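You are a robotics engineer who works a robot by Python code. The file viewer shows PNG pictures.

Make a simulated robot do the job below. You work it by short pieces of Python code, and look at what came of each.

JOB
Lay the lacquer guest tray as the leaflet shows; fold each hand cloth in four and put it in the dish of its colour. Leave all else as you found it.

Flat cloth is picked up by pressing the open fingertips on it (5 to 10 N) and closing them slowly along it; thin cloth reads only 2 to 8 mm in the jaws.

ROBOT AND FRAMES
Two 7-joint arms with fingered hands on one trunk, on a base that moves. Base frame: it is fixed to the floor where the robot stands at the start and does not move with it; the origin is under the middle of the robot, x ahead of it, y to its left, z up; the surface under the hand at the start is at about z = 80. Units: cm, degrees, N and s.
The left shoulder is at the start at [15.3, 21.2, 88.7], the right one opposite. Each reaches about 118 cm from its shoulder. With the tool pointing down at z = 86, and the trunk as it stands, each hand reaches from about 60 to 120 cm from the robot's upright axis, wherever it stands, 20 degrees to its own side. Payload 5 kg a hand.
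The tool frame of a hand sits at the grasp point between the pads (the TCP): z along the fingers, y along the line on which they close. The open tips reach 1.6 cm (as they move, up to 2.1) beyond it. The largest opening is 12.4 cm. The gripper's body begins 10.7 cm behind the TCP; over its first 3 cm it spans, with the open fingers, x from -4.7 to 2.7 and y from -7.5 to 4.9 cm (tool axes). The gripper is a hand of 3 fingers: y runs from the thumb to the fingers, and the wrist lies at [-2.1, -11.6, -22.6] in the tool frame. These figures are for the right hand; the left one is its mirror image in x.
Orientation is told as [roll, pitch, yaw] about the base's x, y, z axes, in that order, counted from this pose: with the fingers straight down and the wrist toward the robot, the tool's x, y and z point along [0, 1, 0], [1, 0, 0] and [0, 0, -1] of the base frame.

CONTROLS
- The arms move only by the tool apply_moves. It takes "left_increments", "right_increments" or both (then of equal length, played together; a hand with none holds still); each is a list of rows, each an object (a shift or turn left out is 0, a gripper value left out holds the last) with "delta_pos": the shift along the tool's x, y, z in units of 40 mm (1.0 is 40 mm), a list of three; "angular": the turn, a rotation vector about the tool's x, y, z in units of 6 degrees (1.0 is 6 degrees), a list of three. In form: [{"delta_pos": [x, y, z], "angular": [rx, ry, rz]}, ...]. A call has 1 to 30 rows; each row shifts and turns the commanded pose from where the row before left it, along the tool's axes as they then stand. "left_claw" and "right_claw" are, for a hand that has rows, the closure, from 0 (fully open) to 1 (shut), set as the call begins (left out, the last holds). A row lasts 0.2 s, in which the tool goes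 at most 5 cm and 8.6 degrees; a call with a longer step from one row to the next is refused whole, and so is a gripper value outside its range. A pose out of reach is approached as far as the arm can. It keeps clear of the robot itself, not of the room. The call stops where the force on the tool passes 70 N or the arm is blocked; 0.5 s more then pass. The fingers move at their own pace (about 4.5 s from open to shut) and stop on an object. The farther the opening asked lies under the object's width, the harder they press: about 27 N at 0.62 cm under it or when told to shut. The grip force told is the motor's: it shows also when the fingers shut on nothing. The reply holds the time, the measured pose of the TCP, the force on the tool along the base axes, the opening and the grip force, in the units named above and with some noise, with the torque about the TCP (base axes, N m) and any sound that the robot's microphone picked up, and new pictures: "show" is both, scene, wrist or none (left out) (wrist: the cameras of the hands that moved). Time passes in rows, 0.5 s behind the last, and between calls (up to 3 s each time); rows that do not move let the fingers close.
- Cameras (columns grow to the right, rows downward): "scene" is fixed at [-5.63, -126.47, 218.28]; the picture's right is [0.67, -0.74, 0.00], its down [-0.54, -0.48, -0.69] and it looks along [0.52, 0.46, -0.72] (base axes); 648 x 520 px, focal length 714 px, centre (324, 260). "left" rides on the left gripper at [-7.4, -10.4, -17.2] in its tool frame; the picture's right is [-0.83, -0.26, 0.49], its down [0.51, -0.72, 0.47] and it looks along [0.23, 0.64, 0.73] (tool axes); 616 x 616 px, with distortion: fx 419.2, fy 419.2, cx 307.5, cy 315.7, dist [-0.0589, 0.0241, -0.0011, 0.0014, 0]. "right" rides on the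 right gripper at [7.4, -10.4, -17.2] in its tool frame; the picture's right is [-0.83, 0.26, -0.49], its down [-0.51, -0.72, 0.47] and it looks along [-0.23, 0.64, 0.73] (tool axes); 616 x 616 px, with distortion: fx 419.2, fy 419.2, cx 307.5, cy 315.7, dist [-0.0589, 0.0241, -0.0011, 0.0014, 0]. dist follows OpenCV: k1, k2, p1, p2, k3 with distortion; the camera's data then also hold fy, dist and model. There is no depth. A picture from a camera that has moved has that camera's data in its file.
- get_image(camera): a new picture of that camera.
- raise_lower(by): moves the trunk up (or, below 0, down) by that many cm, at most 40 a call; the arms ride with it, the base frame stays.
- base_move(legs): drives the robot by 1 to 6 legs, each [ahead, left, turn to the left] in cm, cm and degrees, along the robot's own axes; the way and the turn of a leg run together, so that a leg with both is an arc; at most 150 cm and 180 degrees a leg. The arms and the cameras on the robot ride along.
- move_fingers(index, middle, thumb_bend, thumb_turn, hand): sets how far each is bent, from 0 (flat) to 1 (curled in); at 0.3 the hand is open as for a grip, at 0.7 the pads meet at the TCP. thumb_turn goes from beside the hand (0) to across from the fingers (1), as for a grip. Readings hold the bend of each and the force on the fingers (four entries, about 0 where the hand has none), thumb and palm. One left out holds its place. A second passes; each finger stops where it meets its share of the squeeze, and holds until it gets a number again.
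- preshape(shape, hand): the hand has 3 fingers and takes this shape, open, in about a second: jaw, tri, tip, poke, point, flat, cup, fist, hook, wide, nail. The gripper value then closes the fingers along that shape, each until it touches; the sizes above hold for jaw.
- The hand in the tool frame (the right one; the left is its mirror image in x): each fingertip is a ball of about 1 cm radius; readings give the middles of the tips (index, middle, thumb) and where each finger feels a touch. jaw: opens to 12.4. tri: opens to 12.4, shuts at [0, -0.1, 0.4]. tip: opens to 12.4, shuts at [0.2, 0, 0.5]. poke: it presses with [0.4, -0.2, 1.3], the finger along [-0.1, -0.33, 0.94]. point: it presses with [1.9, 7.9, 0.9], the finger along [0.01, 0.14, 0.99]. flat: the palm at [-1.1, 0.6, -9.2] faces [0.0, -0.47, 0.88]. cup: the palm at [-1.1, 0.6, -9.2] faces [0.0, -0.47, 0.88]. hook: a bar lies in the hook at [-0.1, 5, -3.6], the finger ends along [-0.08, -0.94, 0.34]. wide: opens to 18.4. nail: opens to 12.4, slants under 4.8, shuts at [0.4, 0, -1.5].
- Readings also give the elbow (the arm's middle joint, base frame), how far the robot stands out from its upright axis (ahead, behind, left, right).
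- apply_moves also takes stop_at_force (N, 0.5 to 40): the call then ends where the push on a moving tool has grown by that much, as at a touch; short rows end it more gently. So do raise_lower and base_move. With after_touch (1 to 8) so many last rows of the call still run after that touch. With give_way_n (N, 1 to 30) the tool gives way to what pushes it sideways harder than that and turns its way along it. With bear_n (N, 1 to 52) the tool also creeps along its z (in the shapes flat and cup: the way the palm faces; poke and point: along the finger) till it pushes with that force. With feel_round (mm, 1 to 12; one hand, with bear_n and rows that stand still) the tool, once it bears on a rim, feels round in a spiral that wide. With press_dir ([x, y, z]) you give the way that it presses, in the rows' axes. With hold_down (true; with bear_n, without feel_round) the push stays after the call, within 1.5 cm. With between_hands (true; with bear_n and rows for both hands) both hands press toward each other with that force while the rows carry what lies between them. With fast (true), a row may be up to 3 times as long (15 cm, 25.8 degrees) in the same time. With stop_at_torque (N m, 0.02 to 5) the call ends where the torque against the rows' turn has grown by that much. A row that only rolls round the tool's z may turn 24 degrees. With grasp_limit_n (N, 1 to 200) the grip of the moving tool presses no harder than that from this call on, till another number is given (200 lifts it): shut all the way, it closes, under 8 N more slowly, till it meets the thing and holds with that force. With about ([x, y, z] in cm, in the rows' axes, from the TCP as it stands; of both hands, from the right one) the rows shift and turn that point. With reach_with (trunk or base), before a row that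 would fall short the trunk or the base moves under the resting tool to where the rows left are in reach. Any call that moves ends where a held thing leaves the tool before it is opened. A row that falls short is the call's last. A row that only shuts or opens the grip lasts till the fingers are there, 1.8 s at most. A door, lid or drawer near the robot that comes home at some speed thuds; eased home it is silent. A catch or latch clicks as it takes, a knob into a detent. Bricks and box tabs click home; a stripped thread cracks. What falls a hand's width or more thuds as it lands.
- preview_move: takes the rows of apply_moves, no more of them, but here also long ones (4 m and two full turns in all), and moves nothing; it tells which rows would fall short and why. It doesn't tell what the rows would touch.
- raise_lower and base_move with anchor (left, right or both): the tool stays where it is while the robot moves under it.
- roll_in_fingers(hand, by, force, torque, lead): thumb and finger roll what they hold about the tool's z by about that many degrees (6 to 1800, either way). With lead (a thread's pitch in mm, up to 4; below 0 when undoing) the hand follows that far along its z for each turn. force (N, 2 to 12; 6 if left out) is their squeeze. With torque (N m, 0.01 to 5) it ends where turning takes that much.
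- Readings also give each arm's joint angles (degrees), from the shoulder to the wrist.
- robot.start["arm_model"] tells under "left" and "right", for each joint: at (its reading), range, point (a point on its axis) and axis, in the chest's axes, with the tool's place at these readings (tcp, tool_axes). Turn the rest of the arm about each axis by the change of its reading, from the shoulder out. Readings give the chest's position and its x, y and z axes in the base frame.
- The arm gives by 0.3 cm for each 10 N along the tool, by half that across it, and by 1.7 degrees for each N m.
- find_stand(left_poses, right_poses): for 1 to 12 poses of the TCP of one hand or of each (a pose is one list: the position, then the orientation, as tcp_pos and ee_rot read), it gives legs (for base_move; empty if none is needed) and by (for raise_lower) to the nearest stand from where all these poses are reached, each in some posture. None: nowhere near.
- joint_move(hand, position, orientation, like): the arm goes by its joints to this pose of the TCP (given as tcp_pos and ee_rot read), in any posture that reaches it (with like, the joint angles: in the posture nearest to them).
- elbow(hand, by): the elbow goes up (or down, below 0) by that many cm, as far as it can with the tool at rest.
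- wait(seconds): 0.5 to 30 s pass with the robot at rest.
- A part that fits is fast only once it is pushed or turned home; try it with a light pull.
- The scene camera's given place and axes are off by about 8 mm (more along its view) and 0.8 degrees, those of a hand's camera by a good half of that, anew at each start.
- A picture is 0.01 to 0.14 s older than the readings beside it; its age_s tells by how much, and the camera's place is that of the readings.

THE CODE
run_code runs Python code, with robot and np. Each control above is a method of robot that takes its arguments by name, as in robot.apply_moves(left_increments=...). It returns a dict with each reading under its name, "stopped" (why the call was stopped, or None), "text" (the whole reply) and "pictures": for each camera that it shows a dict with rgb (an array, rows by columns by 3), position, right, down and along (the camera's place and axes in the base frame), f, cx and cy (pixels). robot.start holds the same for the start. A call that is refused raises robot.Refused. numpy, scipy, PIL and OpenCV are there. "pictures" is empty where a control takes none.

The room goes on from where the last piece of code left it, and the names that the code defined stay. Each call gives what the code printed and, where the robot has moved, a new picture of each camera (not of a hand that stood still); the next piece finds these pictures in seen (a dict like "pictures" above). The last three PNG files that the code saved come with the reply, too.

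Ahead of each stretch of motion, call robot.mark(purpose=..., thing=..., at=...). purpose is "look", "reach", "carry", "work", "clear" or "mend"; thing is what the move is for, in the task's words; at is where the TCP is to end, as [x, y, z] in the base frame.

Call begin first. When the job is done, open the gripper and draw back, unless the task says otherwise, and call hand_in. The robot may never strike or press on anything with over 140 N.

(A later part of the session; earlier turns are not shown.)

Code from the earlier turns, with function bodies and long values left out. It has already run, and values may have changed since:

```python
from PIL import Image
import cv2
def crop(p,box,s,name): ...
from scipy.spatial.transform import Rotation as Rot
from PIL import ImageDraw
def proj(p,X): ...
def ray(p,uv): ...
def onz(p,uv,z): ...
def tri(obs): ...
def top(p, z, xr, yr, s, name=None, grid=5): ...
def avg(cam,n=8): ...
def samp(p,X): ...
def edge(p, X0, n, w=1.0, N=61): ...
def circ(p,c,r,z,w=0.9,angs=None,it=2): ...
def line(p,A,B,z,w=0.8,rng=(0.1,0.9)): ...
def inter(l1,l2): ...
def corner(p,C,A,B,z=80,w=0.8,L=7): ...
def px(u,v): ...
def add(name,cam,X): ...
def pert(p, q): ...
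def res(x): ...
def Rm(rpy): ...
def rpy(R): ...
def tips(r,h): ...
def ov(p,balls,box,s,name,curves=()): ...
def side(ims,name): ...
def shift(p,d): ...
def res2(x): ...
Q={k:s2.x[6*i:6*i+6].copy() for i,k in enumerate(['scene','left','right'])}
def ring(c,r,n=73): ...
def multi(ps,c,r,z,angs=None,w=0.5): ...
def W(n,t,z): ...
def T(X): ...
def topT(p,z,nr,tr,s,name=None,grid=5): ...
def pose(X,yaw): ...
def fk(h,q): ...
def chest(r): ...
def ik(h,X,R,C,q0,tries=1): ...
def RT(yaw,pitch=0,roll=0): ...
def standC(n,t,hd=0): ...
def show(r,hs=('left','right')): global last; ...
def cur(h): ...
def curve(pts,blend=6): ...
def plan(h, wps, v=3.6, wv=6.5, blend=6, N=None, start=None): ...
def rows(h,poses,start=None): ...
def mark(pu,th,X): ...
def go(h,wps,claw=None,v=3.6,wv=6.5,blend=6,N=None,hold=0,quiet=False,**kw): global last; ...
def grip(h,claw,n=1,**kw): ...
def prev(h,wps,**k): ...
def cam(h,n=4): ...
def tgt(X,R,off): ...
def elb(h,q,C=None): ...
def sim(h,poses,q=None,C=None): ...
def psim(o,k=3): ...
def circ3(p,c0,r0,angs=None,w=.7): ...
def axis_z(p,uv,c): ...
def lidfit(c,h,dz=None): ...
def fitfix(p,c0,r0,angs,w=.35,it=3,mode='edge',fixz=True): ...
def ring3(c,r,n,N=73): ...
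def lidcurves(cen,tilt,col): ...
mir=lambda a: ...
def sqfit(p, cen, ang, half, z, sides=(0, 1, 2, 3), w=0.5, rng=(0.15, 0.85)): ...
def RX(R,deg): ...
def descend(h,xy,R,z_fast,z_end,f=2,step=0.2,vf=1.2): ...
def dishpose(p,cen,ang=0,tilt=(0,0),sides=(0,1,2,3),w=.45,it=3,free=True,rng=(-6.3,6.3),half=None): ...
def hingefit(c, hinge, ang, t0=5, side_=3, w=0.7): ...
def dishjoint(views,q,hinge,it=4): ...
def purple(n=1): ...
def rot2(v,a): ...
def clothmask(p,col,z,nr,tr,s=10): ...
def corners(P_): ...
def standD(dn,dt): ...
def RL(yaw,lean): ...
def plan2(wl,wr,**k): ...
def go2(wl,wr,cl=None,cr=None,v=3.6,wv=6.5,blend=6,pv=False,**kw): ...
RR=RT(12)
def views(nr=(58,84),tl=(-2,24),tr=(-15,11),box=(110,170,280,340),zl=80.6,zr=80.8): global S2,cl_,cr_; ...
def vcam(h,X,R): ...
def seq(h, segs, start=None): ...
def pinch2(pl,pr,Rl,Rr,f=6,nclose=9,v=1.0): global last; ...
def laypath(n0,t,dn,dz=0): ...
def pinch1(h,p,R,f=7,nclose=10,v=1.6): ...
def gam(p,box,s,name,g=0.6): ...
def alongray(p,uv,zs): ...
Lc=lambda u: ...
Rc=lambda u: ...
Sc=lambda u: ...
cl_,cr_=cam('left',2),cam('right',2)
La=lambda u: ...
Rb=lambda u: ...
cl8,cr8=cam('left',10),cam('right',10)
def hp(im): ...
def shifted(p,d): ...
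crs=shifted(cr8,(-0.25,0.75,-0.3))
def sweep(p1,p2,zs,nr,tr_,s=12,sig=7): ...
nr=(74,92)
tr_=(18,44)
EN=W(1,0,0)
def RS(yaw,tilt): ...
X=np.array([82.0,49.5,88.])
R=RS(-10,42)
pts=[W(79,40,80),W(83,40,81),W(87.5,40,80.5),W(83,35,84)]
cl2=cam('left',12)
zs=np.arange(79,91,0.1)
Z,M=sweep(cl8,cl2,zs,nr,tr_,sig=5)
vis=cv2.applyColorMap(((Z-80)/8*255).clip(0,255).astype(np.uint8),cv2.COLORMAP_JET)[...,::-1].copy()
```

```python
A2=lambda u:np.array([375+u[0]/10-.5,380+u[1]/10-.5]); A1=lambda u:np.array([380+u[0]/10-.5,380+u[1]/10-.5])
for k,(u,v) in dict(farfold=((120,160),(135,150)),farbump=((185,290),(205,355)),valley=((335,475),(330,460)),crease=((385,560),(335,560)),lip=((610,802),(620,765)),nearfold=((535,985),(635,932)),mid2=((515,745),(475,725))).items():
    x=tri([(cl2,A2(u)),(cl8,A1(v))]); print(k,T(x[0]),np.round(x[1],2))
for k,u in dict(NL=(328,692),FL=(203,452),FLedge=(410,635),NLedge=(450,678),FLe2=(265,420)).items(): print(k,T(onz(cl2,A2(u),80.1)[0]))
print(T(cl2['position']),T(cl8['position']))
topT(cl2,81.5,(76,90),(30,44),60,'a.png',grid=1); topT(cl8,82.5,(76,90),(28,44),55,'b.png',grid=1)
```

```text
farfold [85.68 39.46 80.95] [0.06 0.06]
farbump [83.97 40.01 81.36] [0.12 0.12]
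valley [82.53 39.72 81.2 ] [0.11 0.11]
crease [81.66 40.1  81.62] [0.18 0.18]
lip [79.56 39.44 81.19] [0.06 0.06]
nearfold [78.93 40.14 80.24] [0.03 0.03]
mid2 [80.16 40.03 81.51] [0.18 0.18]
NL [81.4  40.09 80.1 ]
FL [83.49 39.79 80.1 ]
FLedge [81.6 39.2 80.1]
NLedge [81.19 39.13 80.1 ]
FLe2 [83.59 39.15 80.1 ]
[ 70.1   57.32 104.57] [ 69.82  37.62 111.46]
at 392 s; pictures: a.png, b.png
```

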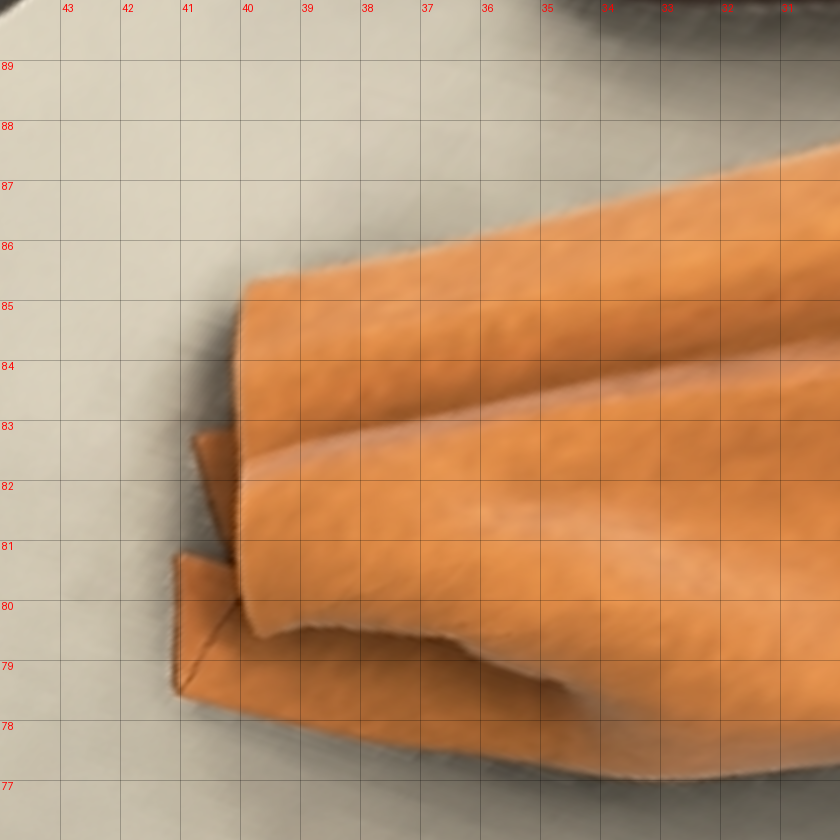

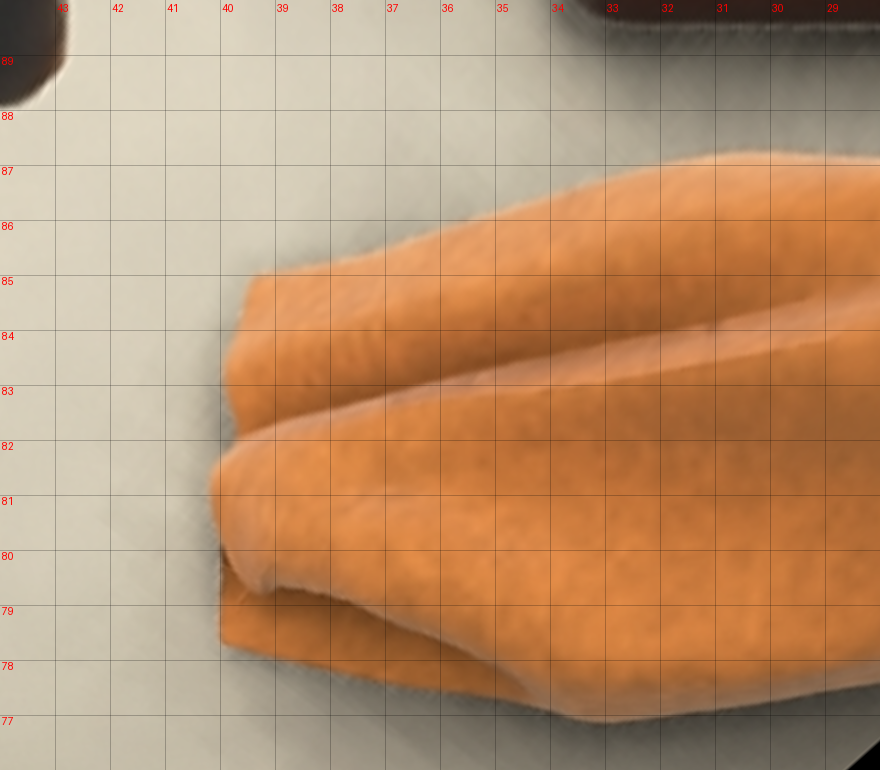

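```python
wr=[(np.array([81.,26.,112.]),RR)]
psim(sim('right',plan('right',wr)),3); prev('right',wr)
for X,yaw,tilt in(((81,47,96),-10,55),((81,34,91),-5,60),((81,34,91),0,75)):
    o=sim('left',plan('left',[(np.array(X,float),RS(yaw,tilt))])); print(X,yaw,tilt,np.round(o[-1][1]),round(o[-1][2],2),o[-1][3],'wrist',elb('left',o[-1][1])[1])
X=np.array([81,47,95.]); R=RS(-10,55)
print(np.round(proj(vcam('left',X,R),np.array([W(81,33,89),W(81,28,86),W(81,30,100),W(81,26,110)]))).tolist(), T(vcam('left',X,R)['position']))
```

```text
[82.09 21.09 95.16] [134.  13. -78.  84.  62. -85.  58.] 0.01 [ 55.01 -23.12 107.17]
   [ 81.56  23.47 103.33] [140.   9. -75.  79.  66. -88.  56.] 0.0 [ 54.69 -19.78 111.82]
   [ 81.05  25.78 111.26] [145.   4. -73.  71.  69. -91.  53.] 0.0 [ 53.66 -15.97 116.47]
   [ 81.  26. 112.] [146.   4. -72.  70.  69. -91.  52.] 0.01 [ 53.52 -15.59 116.91]
every row is in reach
right fingertips at the last pose, as now bent (base frame): [[85.4, 5.5, 111.5], [85.0, 3.1, 111.6], [83.7, 4.7, 111.6]]
(81, 47, 96) -10 55 [111.  71. -61.  81. 134. -53.   4.] 0.01 [26.4  70.36 98.03] wrist [ 69.98  67.83 105.57]
(81, 34, 91) -5 60 [108.  68. -66.  94. 127. -37.  19.] 0.01 [27.9  69.48 96.25] wrist [69.67 55.11 99.55]
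(81, 34, 91) 0 75 [101.  68. -61.  92. 144. -33.  14.] 0.01 [27.13 69.42 93.79] wrist [69.44 56.34 94.78]
[[430.0, 440.0], [452.0, 454.0], [544.0, 329.0], [684.0, 201.0]] [ 69.47  57.95 109.36]
at 392 s; pictures: scene
```

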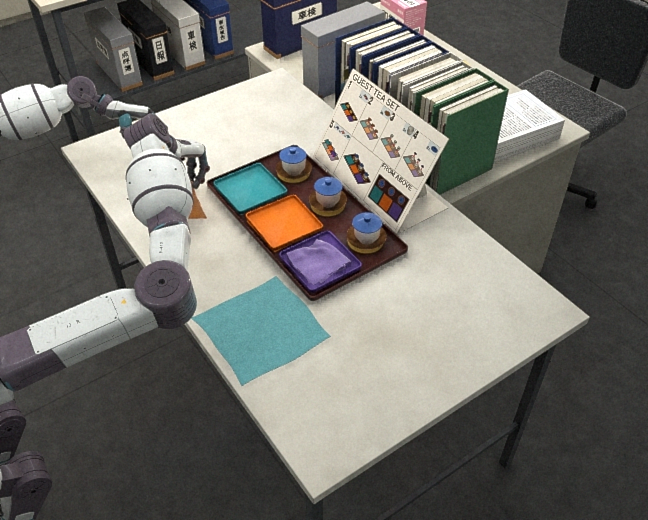

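```python
r=go2([(np.array([81,44,93.]),RS(-10,55))],[(np.array([81.,24.5,111.]),RR)],v=1.8,pv=True)
r=robot.wait(seconds=1.0); show(r,())
cl_,cr_=cam('left',2),cam('right',2); S2=pert(avg('scene',4),Q['scene']); crop(S2,(120,80,270,250),6,'b.png')
side([Image.fromarray(cl_['rgb']),Image.fromarray(cr_['rgb'])],'a.png')
```

```text
every row is in reach
t 394.6 stopped None
  left T [80.98 43.95 92.94] rot [-54.2  -7.9  -5.7] F [0.6, 0.7, 0.1] tq [-0.01, 0.05, -0.12] w 4.33 g 0.1 ff [0.1, 0.1, 0.0, 0.0, 0.0, 0.0] 
     q [110.1, 70.6, -63.7, 84.5, 133.4, -47.7, 4.4] elb [26.32 70.31 97.5 ]
  right T [ 81.04  24.48 110.98] rot [ 0.2  0.  12. ] F [0.3, -0.1, -0.2] tq [0.01, 0.03, 0.01] w 0.0 g 27.3 ff [0.0, 0.0, 0.0, 0.1, 0.0, 0.0] 
     q [144.6, 5.6, -72.0, 72.5, 68.5, -91.3, 52.5] elb [ 53.8  -17.3  115.91]
  > left joints allow a turn about the tool's z of: [100.0, -150.0]
  > right joints allow a turn about the tool's z of: [80.0, -100.0]
t 395.7 stopped None
at 396 s; pictures: scene, right, left, b.png, a.png
```

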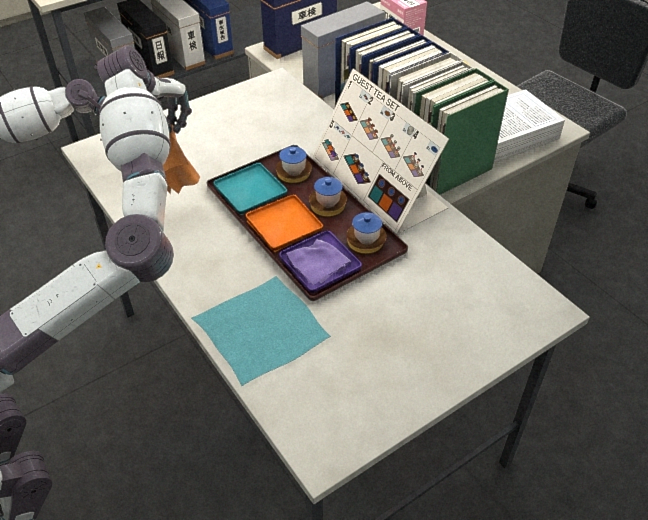

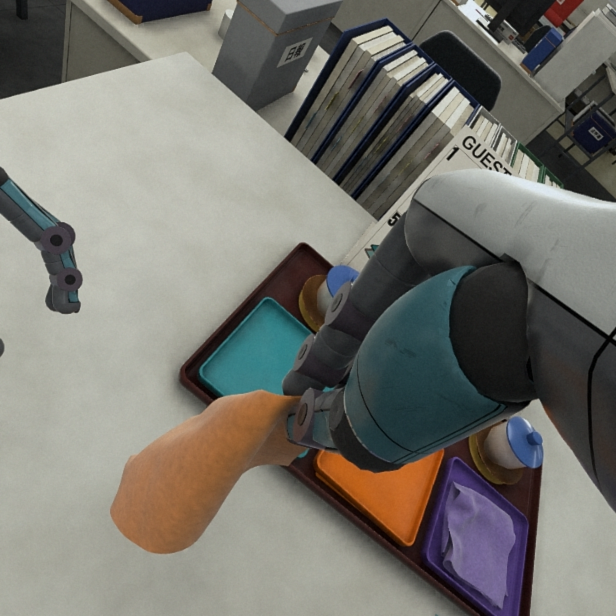

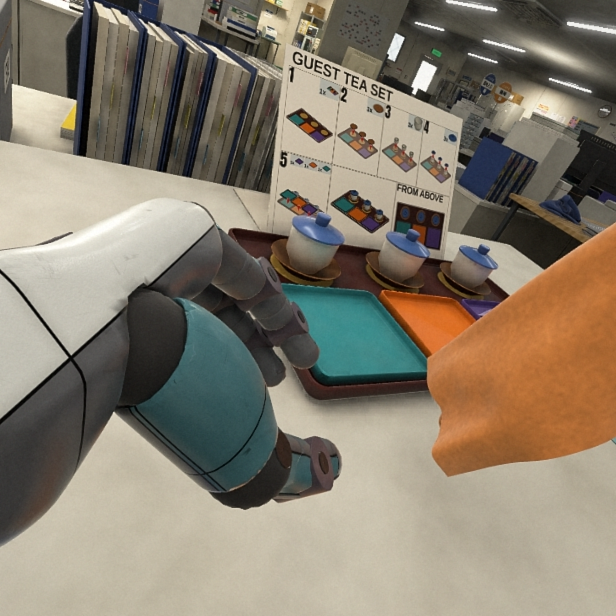

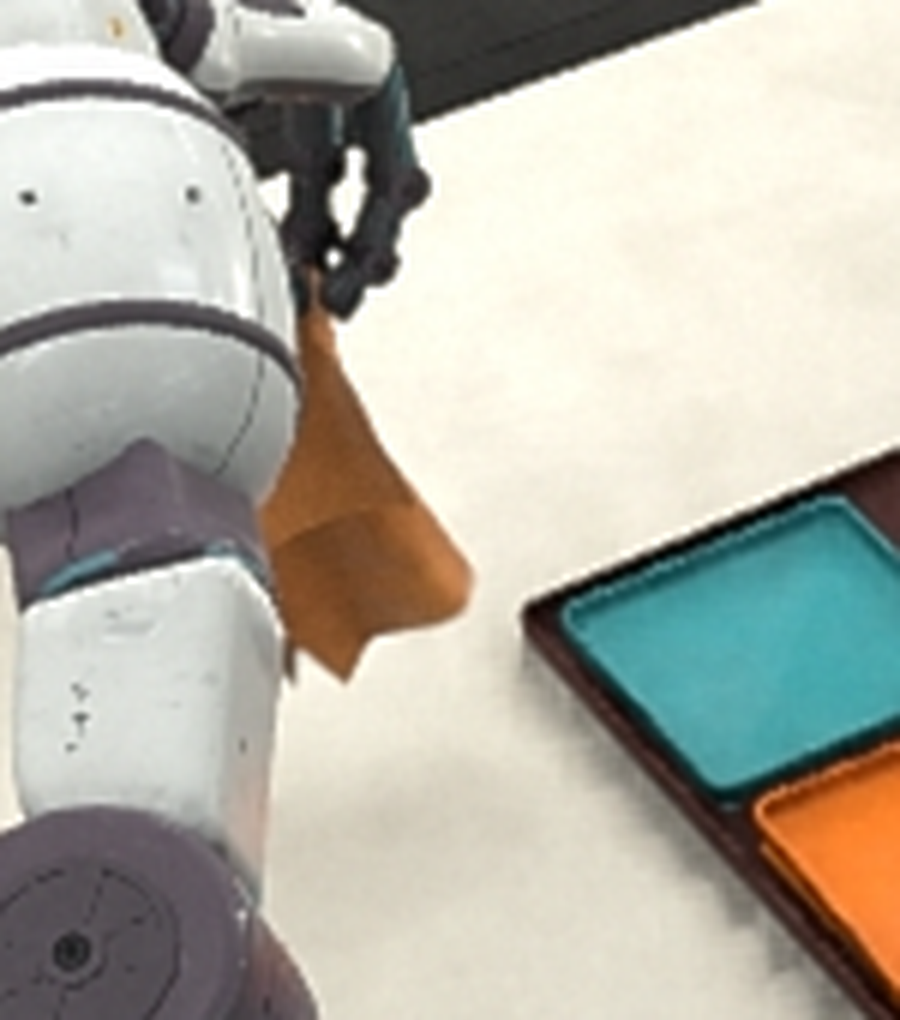

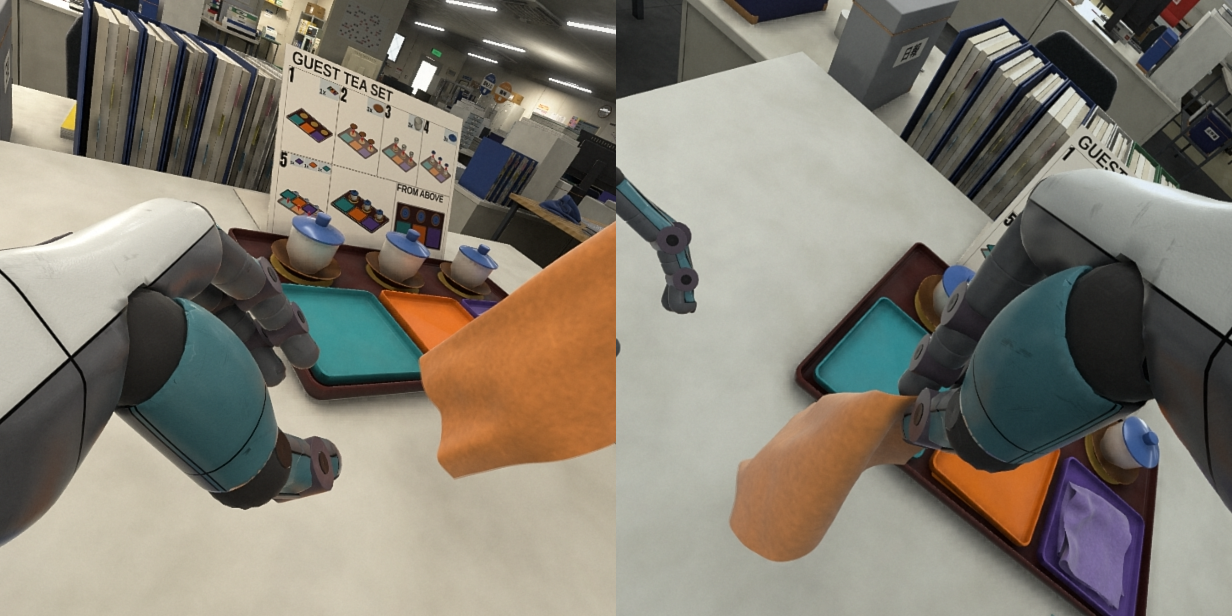

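```python
for i in range(12): robot.get_image(camera='scene')
cl_,cr_=cam('left',4),cam('right',4); S2=pert(avg('scene',6),Q['scene'])
def enh(p,box,s,name,lo=1,hi=99):
    a=p['rgb'][box[1]:box[3],box[0]:box[2]].astype(np.float32); g=a.mean(2)
    hsv=cv2.cvtColor(a.astype(np.uint8),cv2.COLOR_RGB2HSV); m=(hsv[...,0]>5)&(hsv[...,0]<20)&(hsv[...,1]>90)
    l,h_=np.percentile(g[m],[lo,hi]); o=np.clip((g-l)/(h_-l),0,1)*215+20; o=np.dstack([o,o,o]); o[~m]=a[~m]*np.array([.5,.6,.9])
    Image.fromarray(o.astype(np.uint8)).resize((int(a.shape[1]*s),int(a.shape[0]*s)),Image.LANCZOS).save(name)
enh(cl_,(390,210,616,500),3.6,'a.png'); enh(cr_,(90,370,330,580),4.2,'b.png'); crop(S2,(150,115,215,205),11,'c.png')
```

```text
at 397 s; pictures: a.png, b.png, c.png
```

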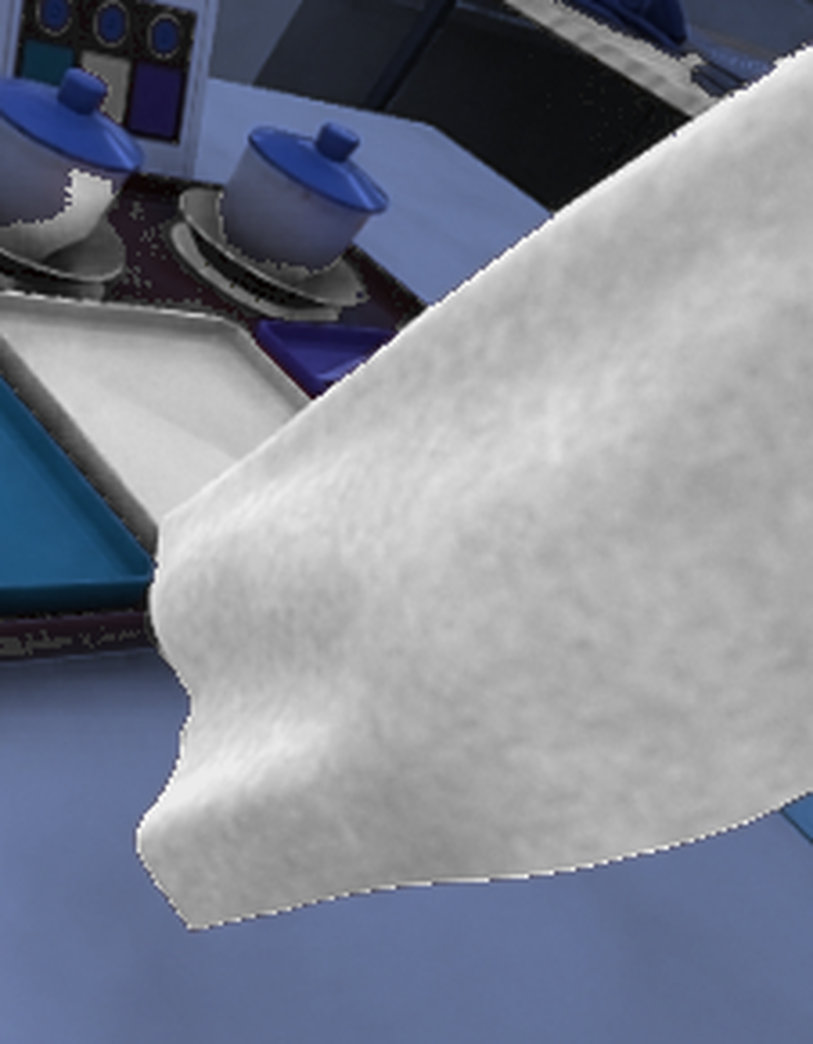

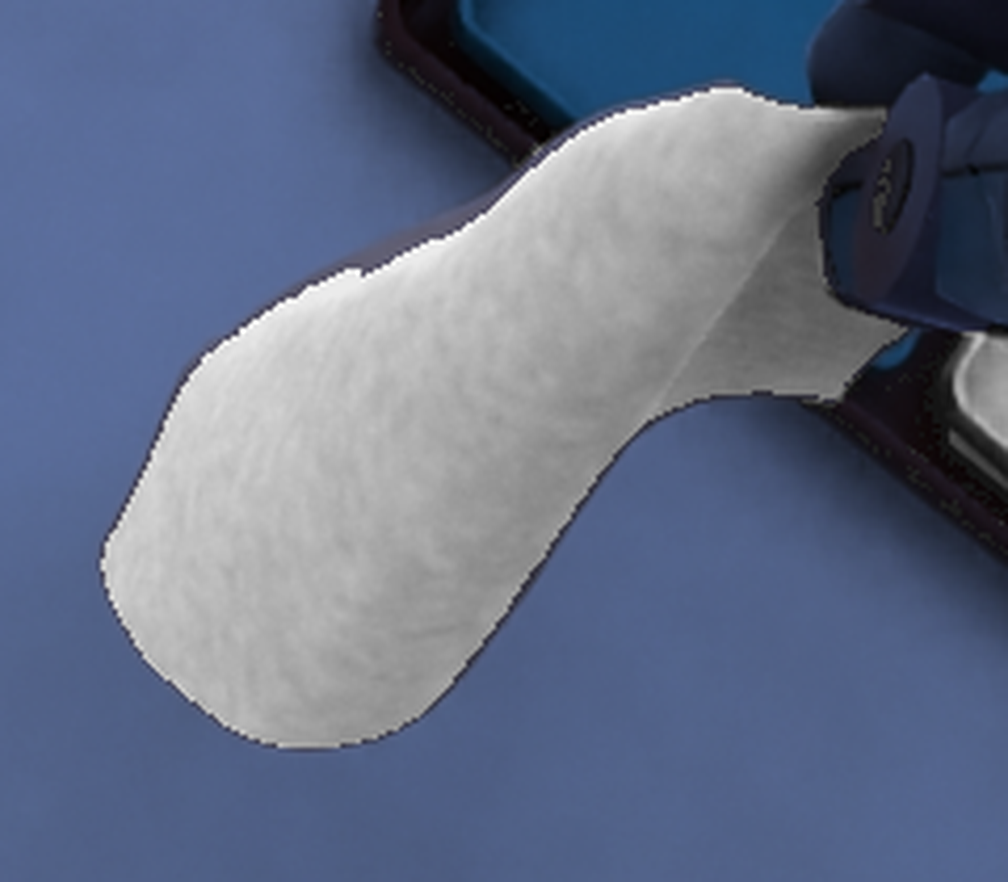

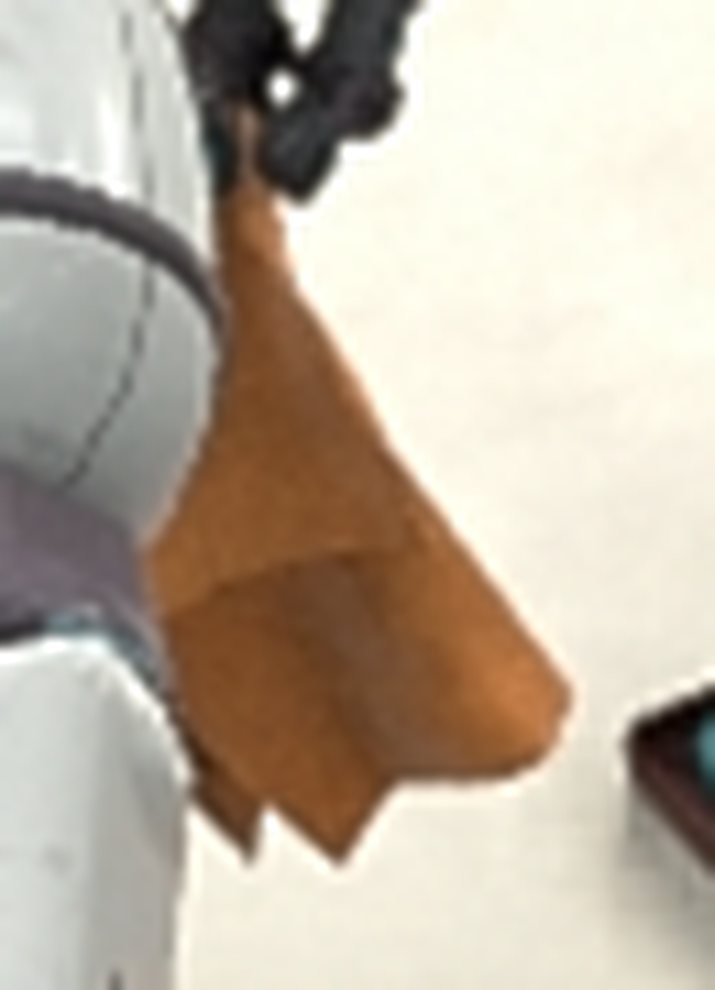

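```python
P0=W(81.0,25.3,109.8)
def sph(p,uv,R):
    d=ray(p,np.array(uv,float))[0]; o=p['position']-P0; b=o@d; c=o@o-R*R; D=b*b-c
    return None if D<0 else np.round(T(p['position']+d*(-b+np.sqrt(D))),1)
Aa=lambda u:(390+u[0]/3.6-.5,210+u[1]/3.6-.5)
for u in((163,518),(152,600),(190,700),(178,770),(137,845),(192,930)):
    print(u,[sph(cl_,Aa(u),R) for R in(21.5,22.5,23.5)])
Sa=lambda u:(150+u[0]/11-.5,115+u[1]/11-.5)
for k,u in dict(farlobe=(572,705),fl2=(520,770),notch=(390,785),c1=(340,865),c2=(250,862),hemR=(410,545),hemL=(165,615)).items():
    d=T(ray(S2,np.array(Sa(u)))[0]); o=T(S2['position']); print(k,[np.round(o+d*((t-o[1])/d[1]),1).tolist() for t in(18,22,26,30)])
Rr_=lambda u:(90+u[0]/4.2-.5,370+u[1]/4.2-.5)
for k,u in dict(tip=(103,565),bot=(310,745),c=(838,398),top=(730,90),s=(200,360)).items():
    print(k,end=''); alongray(cr_,Rr_(u),(106,102,98,94,90,86))
# views with the direction of gravity up
def sideview(p,t0,nr,zr,s=20):
    nn,zz=np.meshgrid(np.arange(nr[1],nr[0],-1/s),np.arange(zr[1],zr[0],-1/s)); X=nn[...,None]*W(1,0,0)+t0*W(0,1,0)+zz[...,None]*W(0,0,1)
    uv=proj(p,X.reshape(-1,3)).reshape(nn.shape+(2,)).astype(np.float32); im=cv2.remap(p['rgb'],uv[...,0],uv[...,1],cv2.INTER_LINEAR)
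    im=Image.fromarray(im); d=ImageDraw.Draw(im)
    for n in range(int(nr[0]),int(nr[1])+1,2): d.line([((nr[1]-n)*s,0),((nr[1]-n)*s,im.height)],fill=(0,0,0),width=1); d.text(((nr[1]-n)*s+2,2),str(n),fill=(255,0,0))
    for z in range(int(zr[0]),int(zr[1])+1,2): d.line([(0,(zr[1]-z)*s),(im.width,(zr[1]-z)*s)],fill=(0,0,0),width=1); d.text((2,(zr[1]-z)*s+2),str(z),fill=(255,0,0))
    return im
sideview(cl_,29,(68,94),(82,112),30).save('a.png')
```

```text
(163, 518) [array([87.8, 25.4, 89.4]), array([88.6, 24.1, 88.6]), array([89.3, 23. , 87.9])]
(152, 600) [array([85.5, 27.3, 88.9]), array([86.4, 25.9, 88. ]), array([87.1, 24.7, 87.1])]
(190, 700) [array([82.8, 28.2, 88.6]), array([83.6, 26.7, 87.5]), array([84.3, 25.3, 86.5])]
(178, 770) [array([80.9, 30.6, 89. ]), array([81.7, 28.8, 87.6]), array([82.5, 27.3, 86.4])]
(137, 845) [array([78.2, 35.7, 91.2]), array([79.7, 32.5, 88.5]), array([80.6, 30.6, 86.9])]
(192, 930) [None, array([77.5, 33.3, 89. ]), array([78.4, 31. , 87.2])]
farlobe [[84.1, 18.0, 96.0], [85.8, 22.0, 92.6], [87.4, 26.0, 89.1], [89.0, 30.0, 85.6]]
fl2 [[82.5, 18.0, 94.7], [84.1, 22.0, 91.2], [85.7, 26.0, 87.7], [87.3, 30.0, 84.2]]
notch [[79.1, 18.0, 95.9], [80.6, 22.0, 92.4], [82.1, 26.0, 88.9], [83.6, 30.0, 85.5]]
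c1 [[77.5, 18.0, 94.1], [78.9, 22.0, 90.6], [80.4, 26.0, 87.1], [81.8, 30.0, 83.6]]
c2 [[75.3, 18.0, 95.3], [76.7, 22.0, 91.8], [78.0, 26.0, 88.4], [79.4, 30.0, 84.9]]
hemR [[80.7, 18.0, 102.5], [82.3, 22.0, 99.2], [83.8, 26.0, 96.0], [85.3, 30.0, 92.7]]
hemL [[74.5, 18.0, 103.3], [75.8, 22.0, 100.0], [77.2, 26.0, 96.8], [78.5, 30.0, 93.5]]
tip    [ 73.4  28.6 106. ]    [ 74.1  28.5 102. ]    [74.7 28.5 98. ]    [75.4 28.4 94. ]    [76.  28.3 90. ]    [76.7 28.2 86. ]
bot    [ 73.3  25.7 106. ]    [ 73.9  25.1 102. ]    [74.5 24.5 98. ]    [75.2 23.9 94. ]    [75.8 23.3 90. ]    [76.4 22.6 86. ]
c    [ 80.1  22.6 106. ]    [ 82.   21.4 102. ]    [83.9 20.2 98. ]    [85.8 19.  94. ]    [87.8 17.8 90. ]    [89.7 16.6 86. ]
top    [ 82.6  26.1 106. ]    [ 85.   25.6 102. ]    [87.4 25.  98. ]    [89.8 24.5 94. ]    [92.2 24.  90. ]    [94.6 23.4 86. ]
s    [ 75.6  29.2 106. ]    [ 76.7  29.3 102. ]    [77.7 29.3 98. ]    [78.8 29.4 94. ]    [79.9 29.4 90. ]    [80.9 29.5 86. ]
at 397 s; pictures: a.png
```

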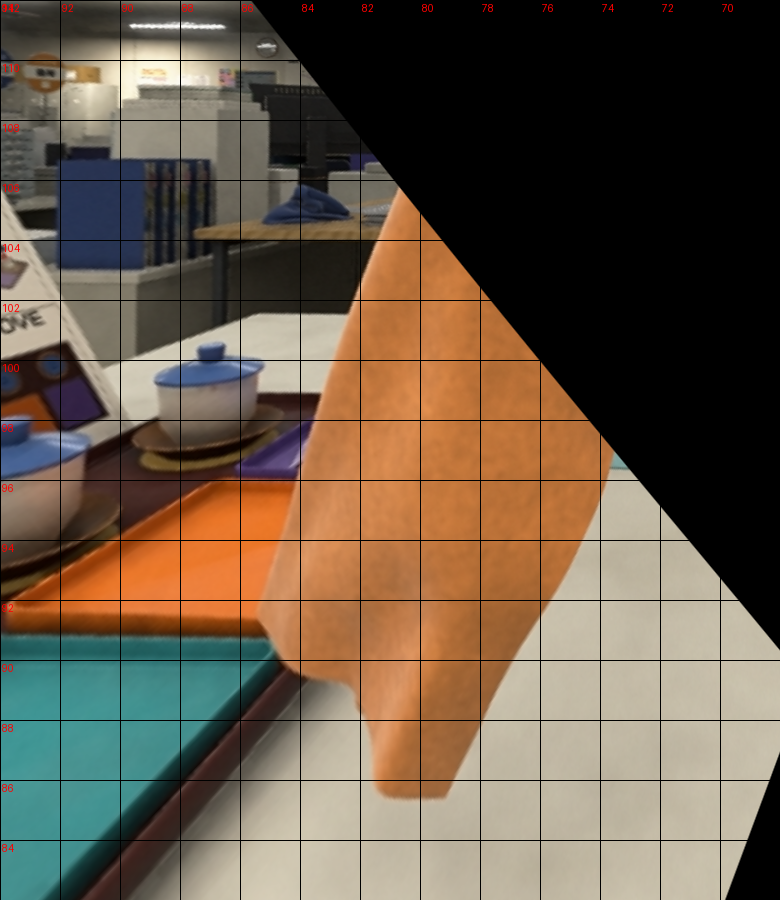

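```python
Rz=lambda a:Rot.from_euler('z',a,degrees=True).as_matrix()
Rg=Rz(-18)@RS(0,62)
ax=T(Rg[:,2]); print(ax)
Xl=np.array([78,31.0,91.5])-ax*10
wl=[(Xl,Rg)]; wr=[(np.array([78.,24.5,111.]),RT(102))]
psim(sim('left',plan('left',wl)),9); psim(sim('right',plan('right',wr)),5)
r=go2(wl,wr,v=1.8,wv=4.5,pv=True)
for i in range(14): robot.get_image(camera='scene')
cl_,cr_=cam('left',3),cam('right',3); S2=pert(avg('scene',6),Q['scene']); crop(S2,(110,70,260,240),6,'b.png')
side([Image.fromarray(cl_['rgb']),Image.fromarray(cr_['rgb'])],'a.png')
```

```text
[-0.27 -0.84 -0.47]
   [80.95 43.46 93.29] [111.  70. -64.  83. 134. -50.   5.] 0.0 [27.01 70.06 97.41]
   [80.73 39.4  96.19] [114.  62. -63.  75. 139. -65.   7.] 0.01 [32.74 67.06 97.24]
   [ 80.95  24.49 110.94] [144.   6. -72.  73.  69. -90.  51.] 0.02 [ 53.86 -17.6  115.69]
   [ 79.92  24.5  110.96] [140.   8. -66.  72.  80. -83.  20.] 0.0 [ 54.52 -19.57 112.71]
   [ 78.85  24.5  110.98] [137.   5. -59.  63.  94. -86. -16.] 0.0 [ 55.03 -17.33 110.77]
   [ 78.   24.5 111. ] [138.  -0. -56.  51. 103. -96. -43.] 0.02 [ 54.86 -12.9  111.26]
   [ 78.   24.5 111. ] [138.  -0. -56.  51. 103. -96. -43.] 0.02 [ 54.86 -12.9  111.26]
every row is in reach
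t 401.5 stopped None
  left T [80.73 39.43 96.24] rot [-62.1  -0.4 -17.9] F [0.3, 0.8, 0.2] tq [0.03, 0.01, -0.04] w 4.33 g 0.0 ff [0.1, 0.0, 0.1, 0.1, 0.0, 0.0] 
     q [114.4, 62.2, -63.7, 74.8, 139.5, -64.7, 6.0] elb [32.62 67.11 97.3 ]
  right T [ 77.93  24.46 110.92] rot [ -0.    0.3 101.8] F [0.3, -0.2, -0.1] tq [0.01, 0.04, -0.02] w 0.0 g 26.5 ff [0.1, 0.1, 0.0, 0.0, 0.1, 0.0] 
     q [137.7, -0.3, -55.6, 51.0, 102.3, -96.5, -42.9] elb [ 54.8  -12.89 111.2 ]
  > left joints allow a turn about the tool's z of: [80.0, -120.0]
  > right joints allow a turn about the tool's z of: [180.0, -30.0]
at 403 s; pictures: scene, right, left, b.png, a.png
```

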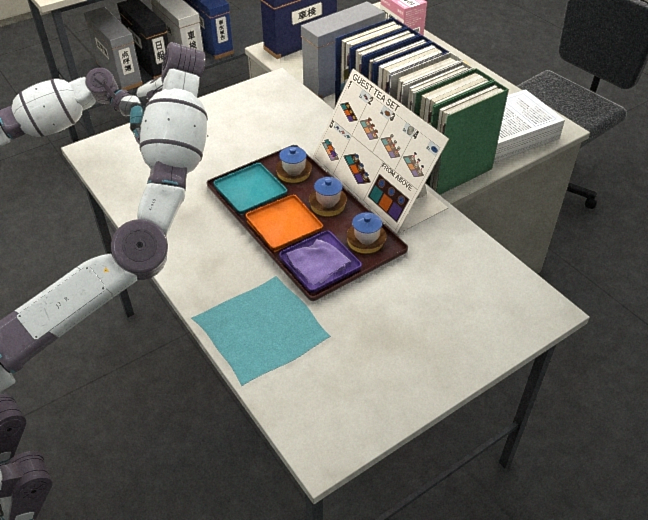

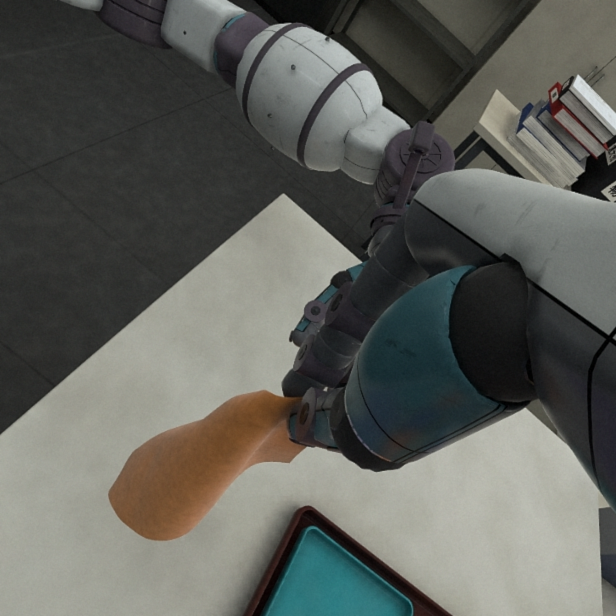

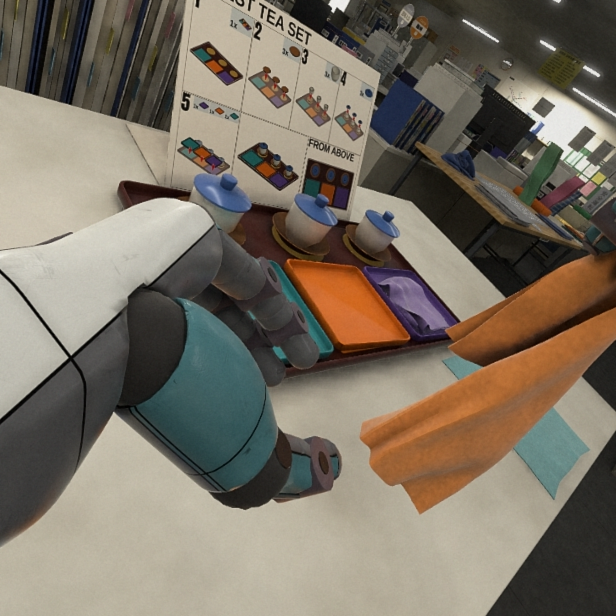

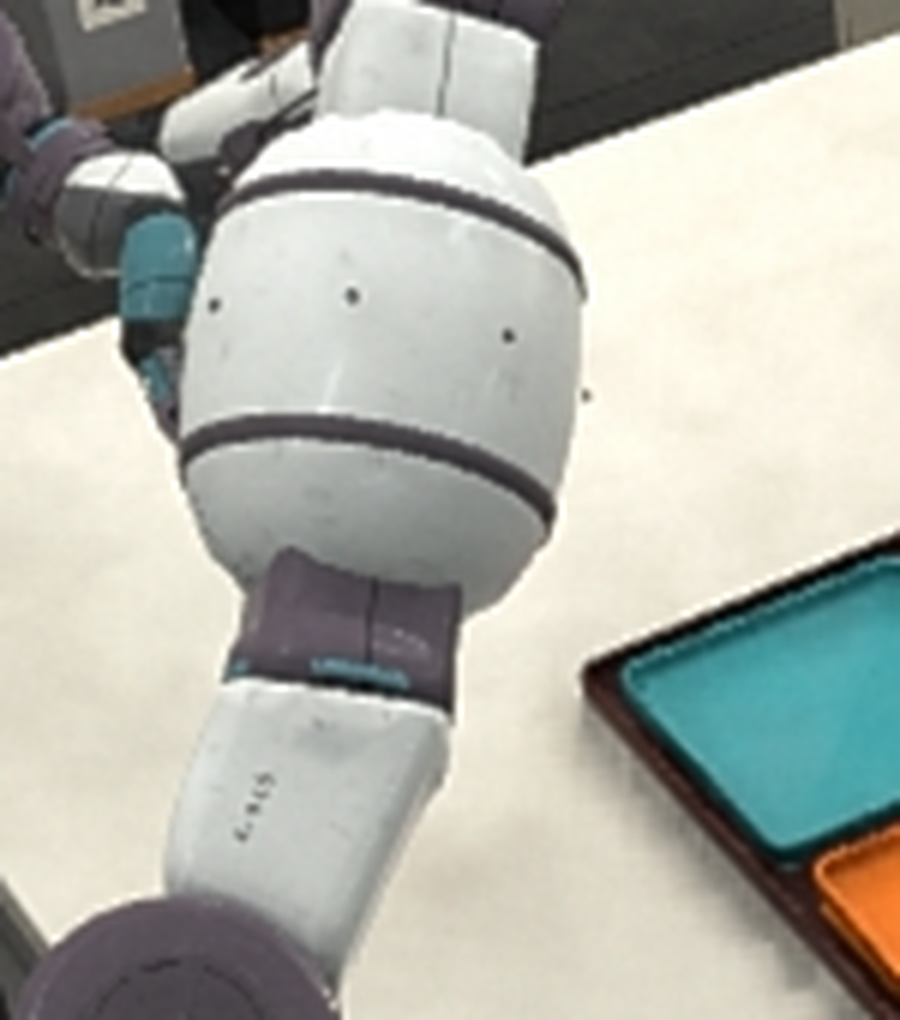

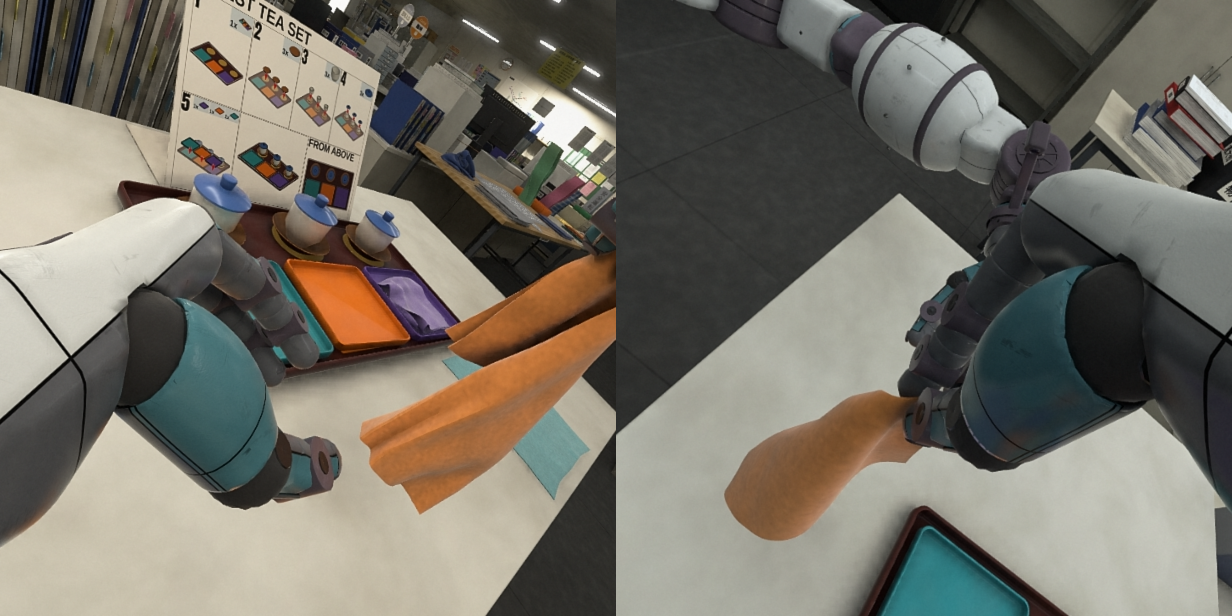

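```python
cl3=cam('left',6); enh(cl3,(340,330,560,530),5,'a.png'); gam(cl3,(340,380,460,530),7,'b.png',0.8)
P0=W(*cur('right')[0])+np.array([0,0,-1.2])+W(-0.2,0.5,0)
Bb=lambda u:(340+u[0]/7-.5,380+u[1]/7-.5)
# earlier rays carried along with the right hand (90 deg turn)
def carry(X):
    d=np.array(X,float)-np.array([81.04,25.03,110.98]); c,s=np.cos(np.radians(89.8)),np.sin(np.radians(89.8))
    return np.array([77.93,25.01,110.92])+np.array([c*d[0]-s*d[1],s*d[0]+c*d[1],d[2]])
old={'sil':((87.8,25.4,89.4),(89.3,23,87.9)),'b1':((85.5,27.3,88.9),(87.1,24.7,87.1)),'valley':((82.8,28.2,88.6),(84.3,25.3,86.5)),'b3':((80.9,30.6,89),(82.5,27.3,86.4)),'nearlobe':((78.2,35.7,91.2),(80.6,30.6,86.9)),'NL':((77.5,33.3,89),(78.4,31,87.2)),
 'S_farlobe':((85.8,22,92.6),(89,30,85.6)),'S_fl2':((84.1,22,91.2),(87.3,30,84.2)),'S_notch':((80.6,22,92.4),(83.6,30,85.5)),'S_c1':((78.9,22,90.6),(81.8,30,83.6)),'S_c2':((76.7,22,91.8),(79.4,30,84.9))}
cur_=[]; cols=['red','green','blue','cyan','magenta','yellow','white','black','gray','purple','brown']
for (k,(a,b)),c in zip(old.items(),cols):
    a,b=carry(a),carry(b); L=np.array([W(*(a+(b-a)*s)) for s in np.linspace(-0.6,1.8,20)]); cur_.append((L,c)); print(k,c,np.round(a,1),np.round(b,1))
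ov(cl3,[],(320,360,480,540),6,'c.png',cur_)
```

```text
sil red [77.6 31.8 89.3] [80.  33.3 87.8]
b1 green [75.7 29.5 88.8] [78.3 31.1 87. ]
valley blue [74.8 26.8 88.5] [77.7 28.3 86.4]
b3 cyan [72.4 24.9 88.9] [75.7 26.5 86.3]
nearlobe magenta [67.3 22.2 91.1] [72.4 24.6 86.8]
NL yellow [69.6 21.5 88.9] [72.  22.4 87.1]
S_farlobe white [81.  29.8 92.5] [73.  33.  85.5]
S_fl2 black [81.  28.1 91.1] [73.  31.3 84.1]
S_notch gray [81.  24.6 92.3] [73.  27.6 85.4]
S_c1 purple [81.  22.9 90.5] [73.  25.8 83.5]
S_c2 brown [80.9 20.7 91.7] [73.  23.4 84.8]
at 403 s; pictures: a.png, b.png, c.png
```

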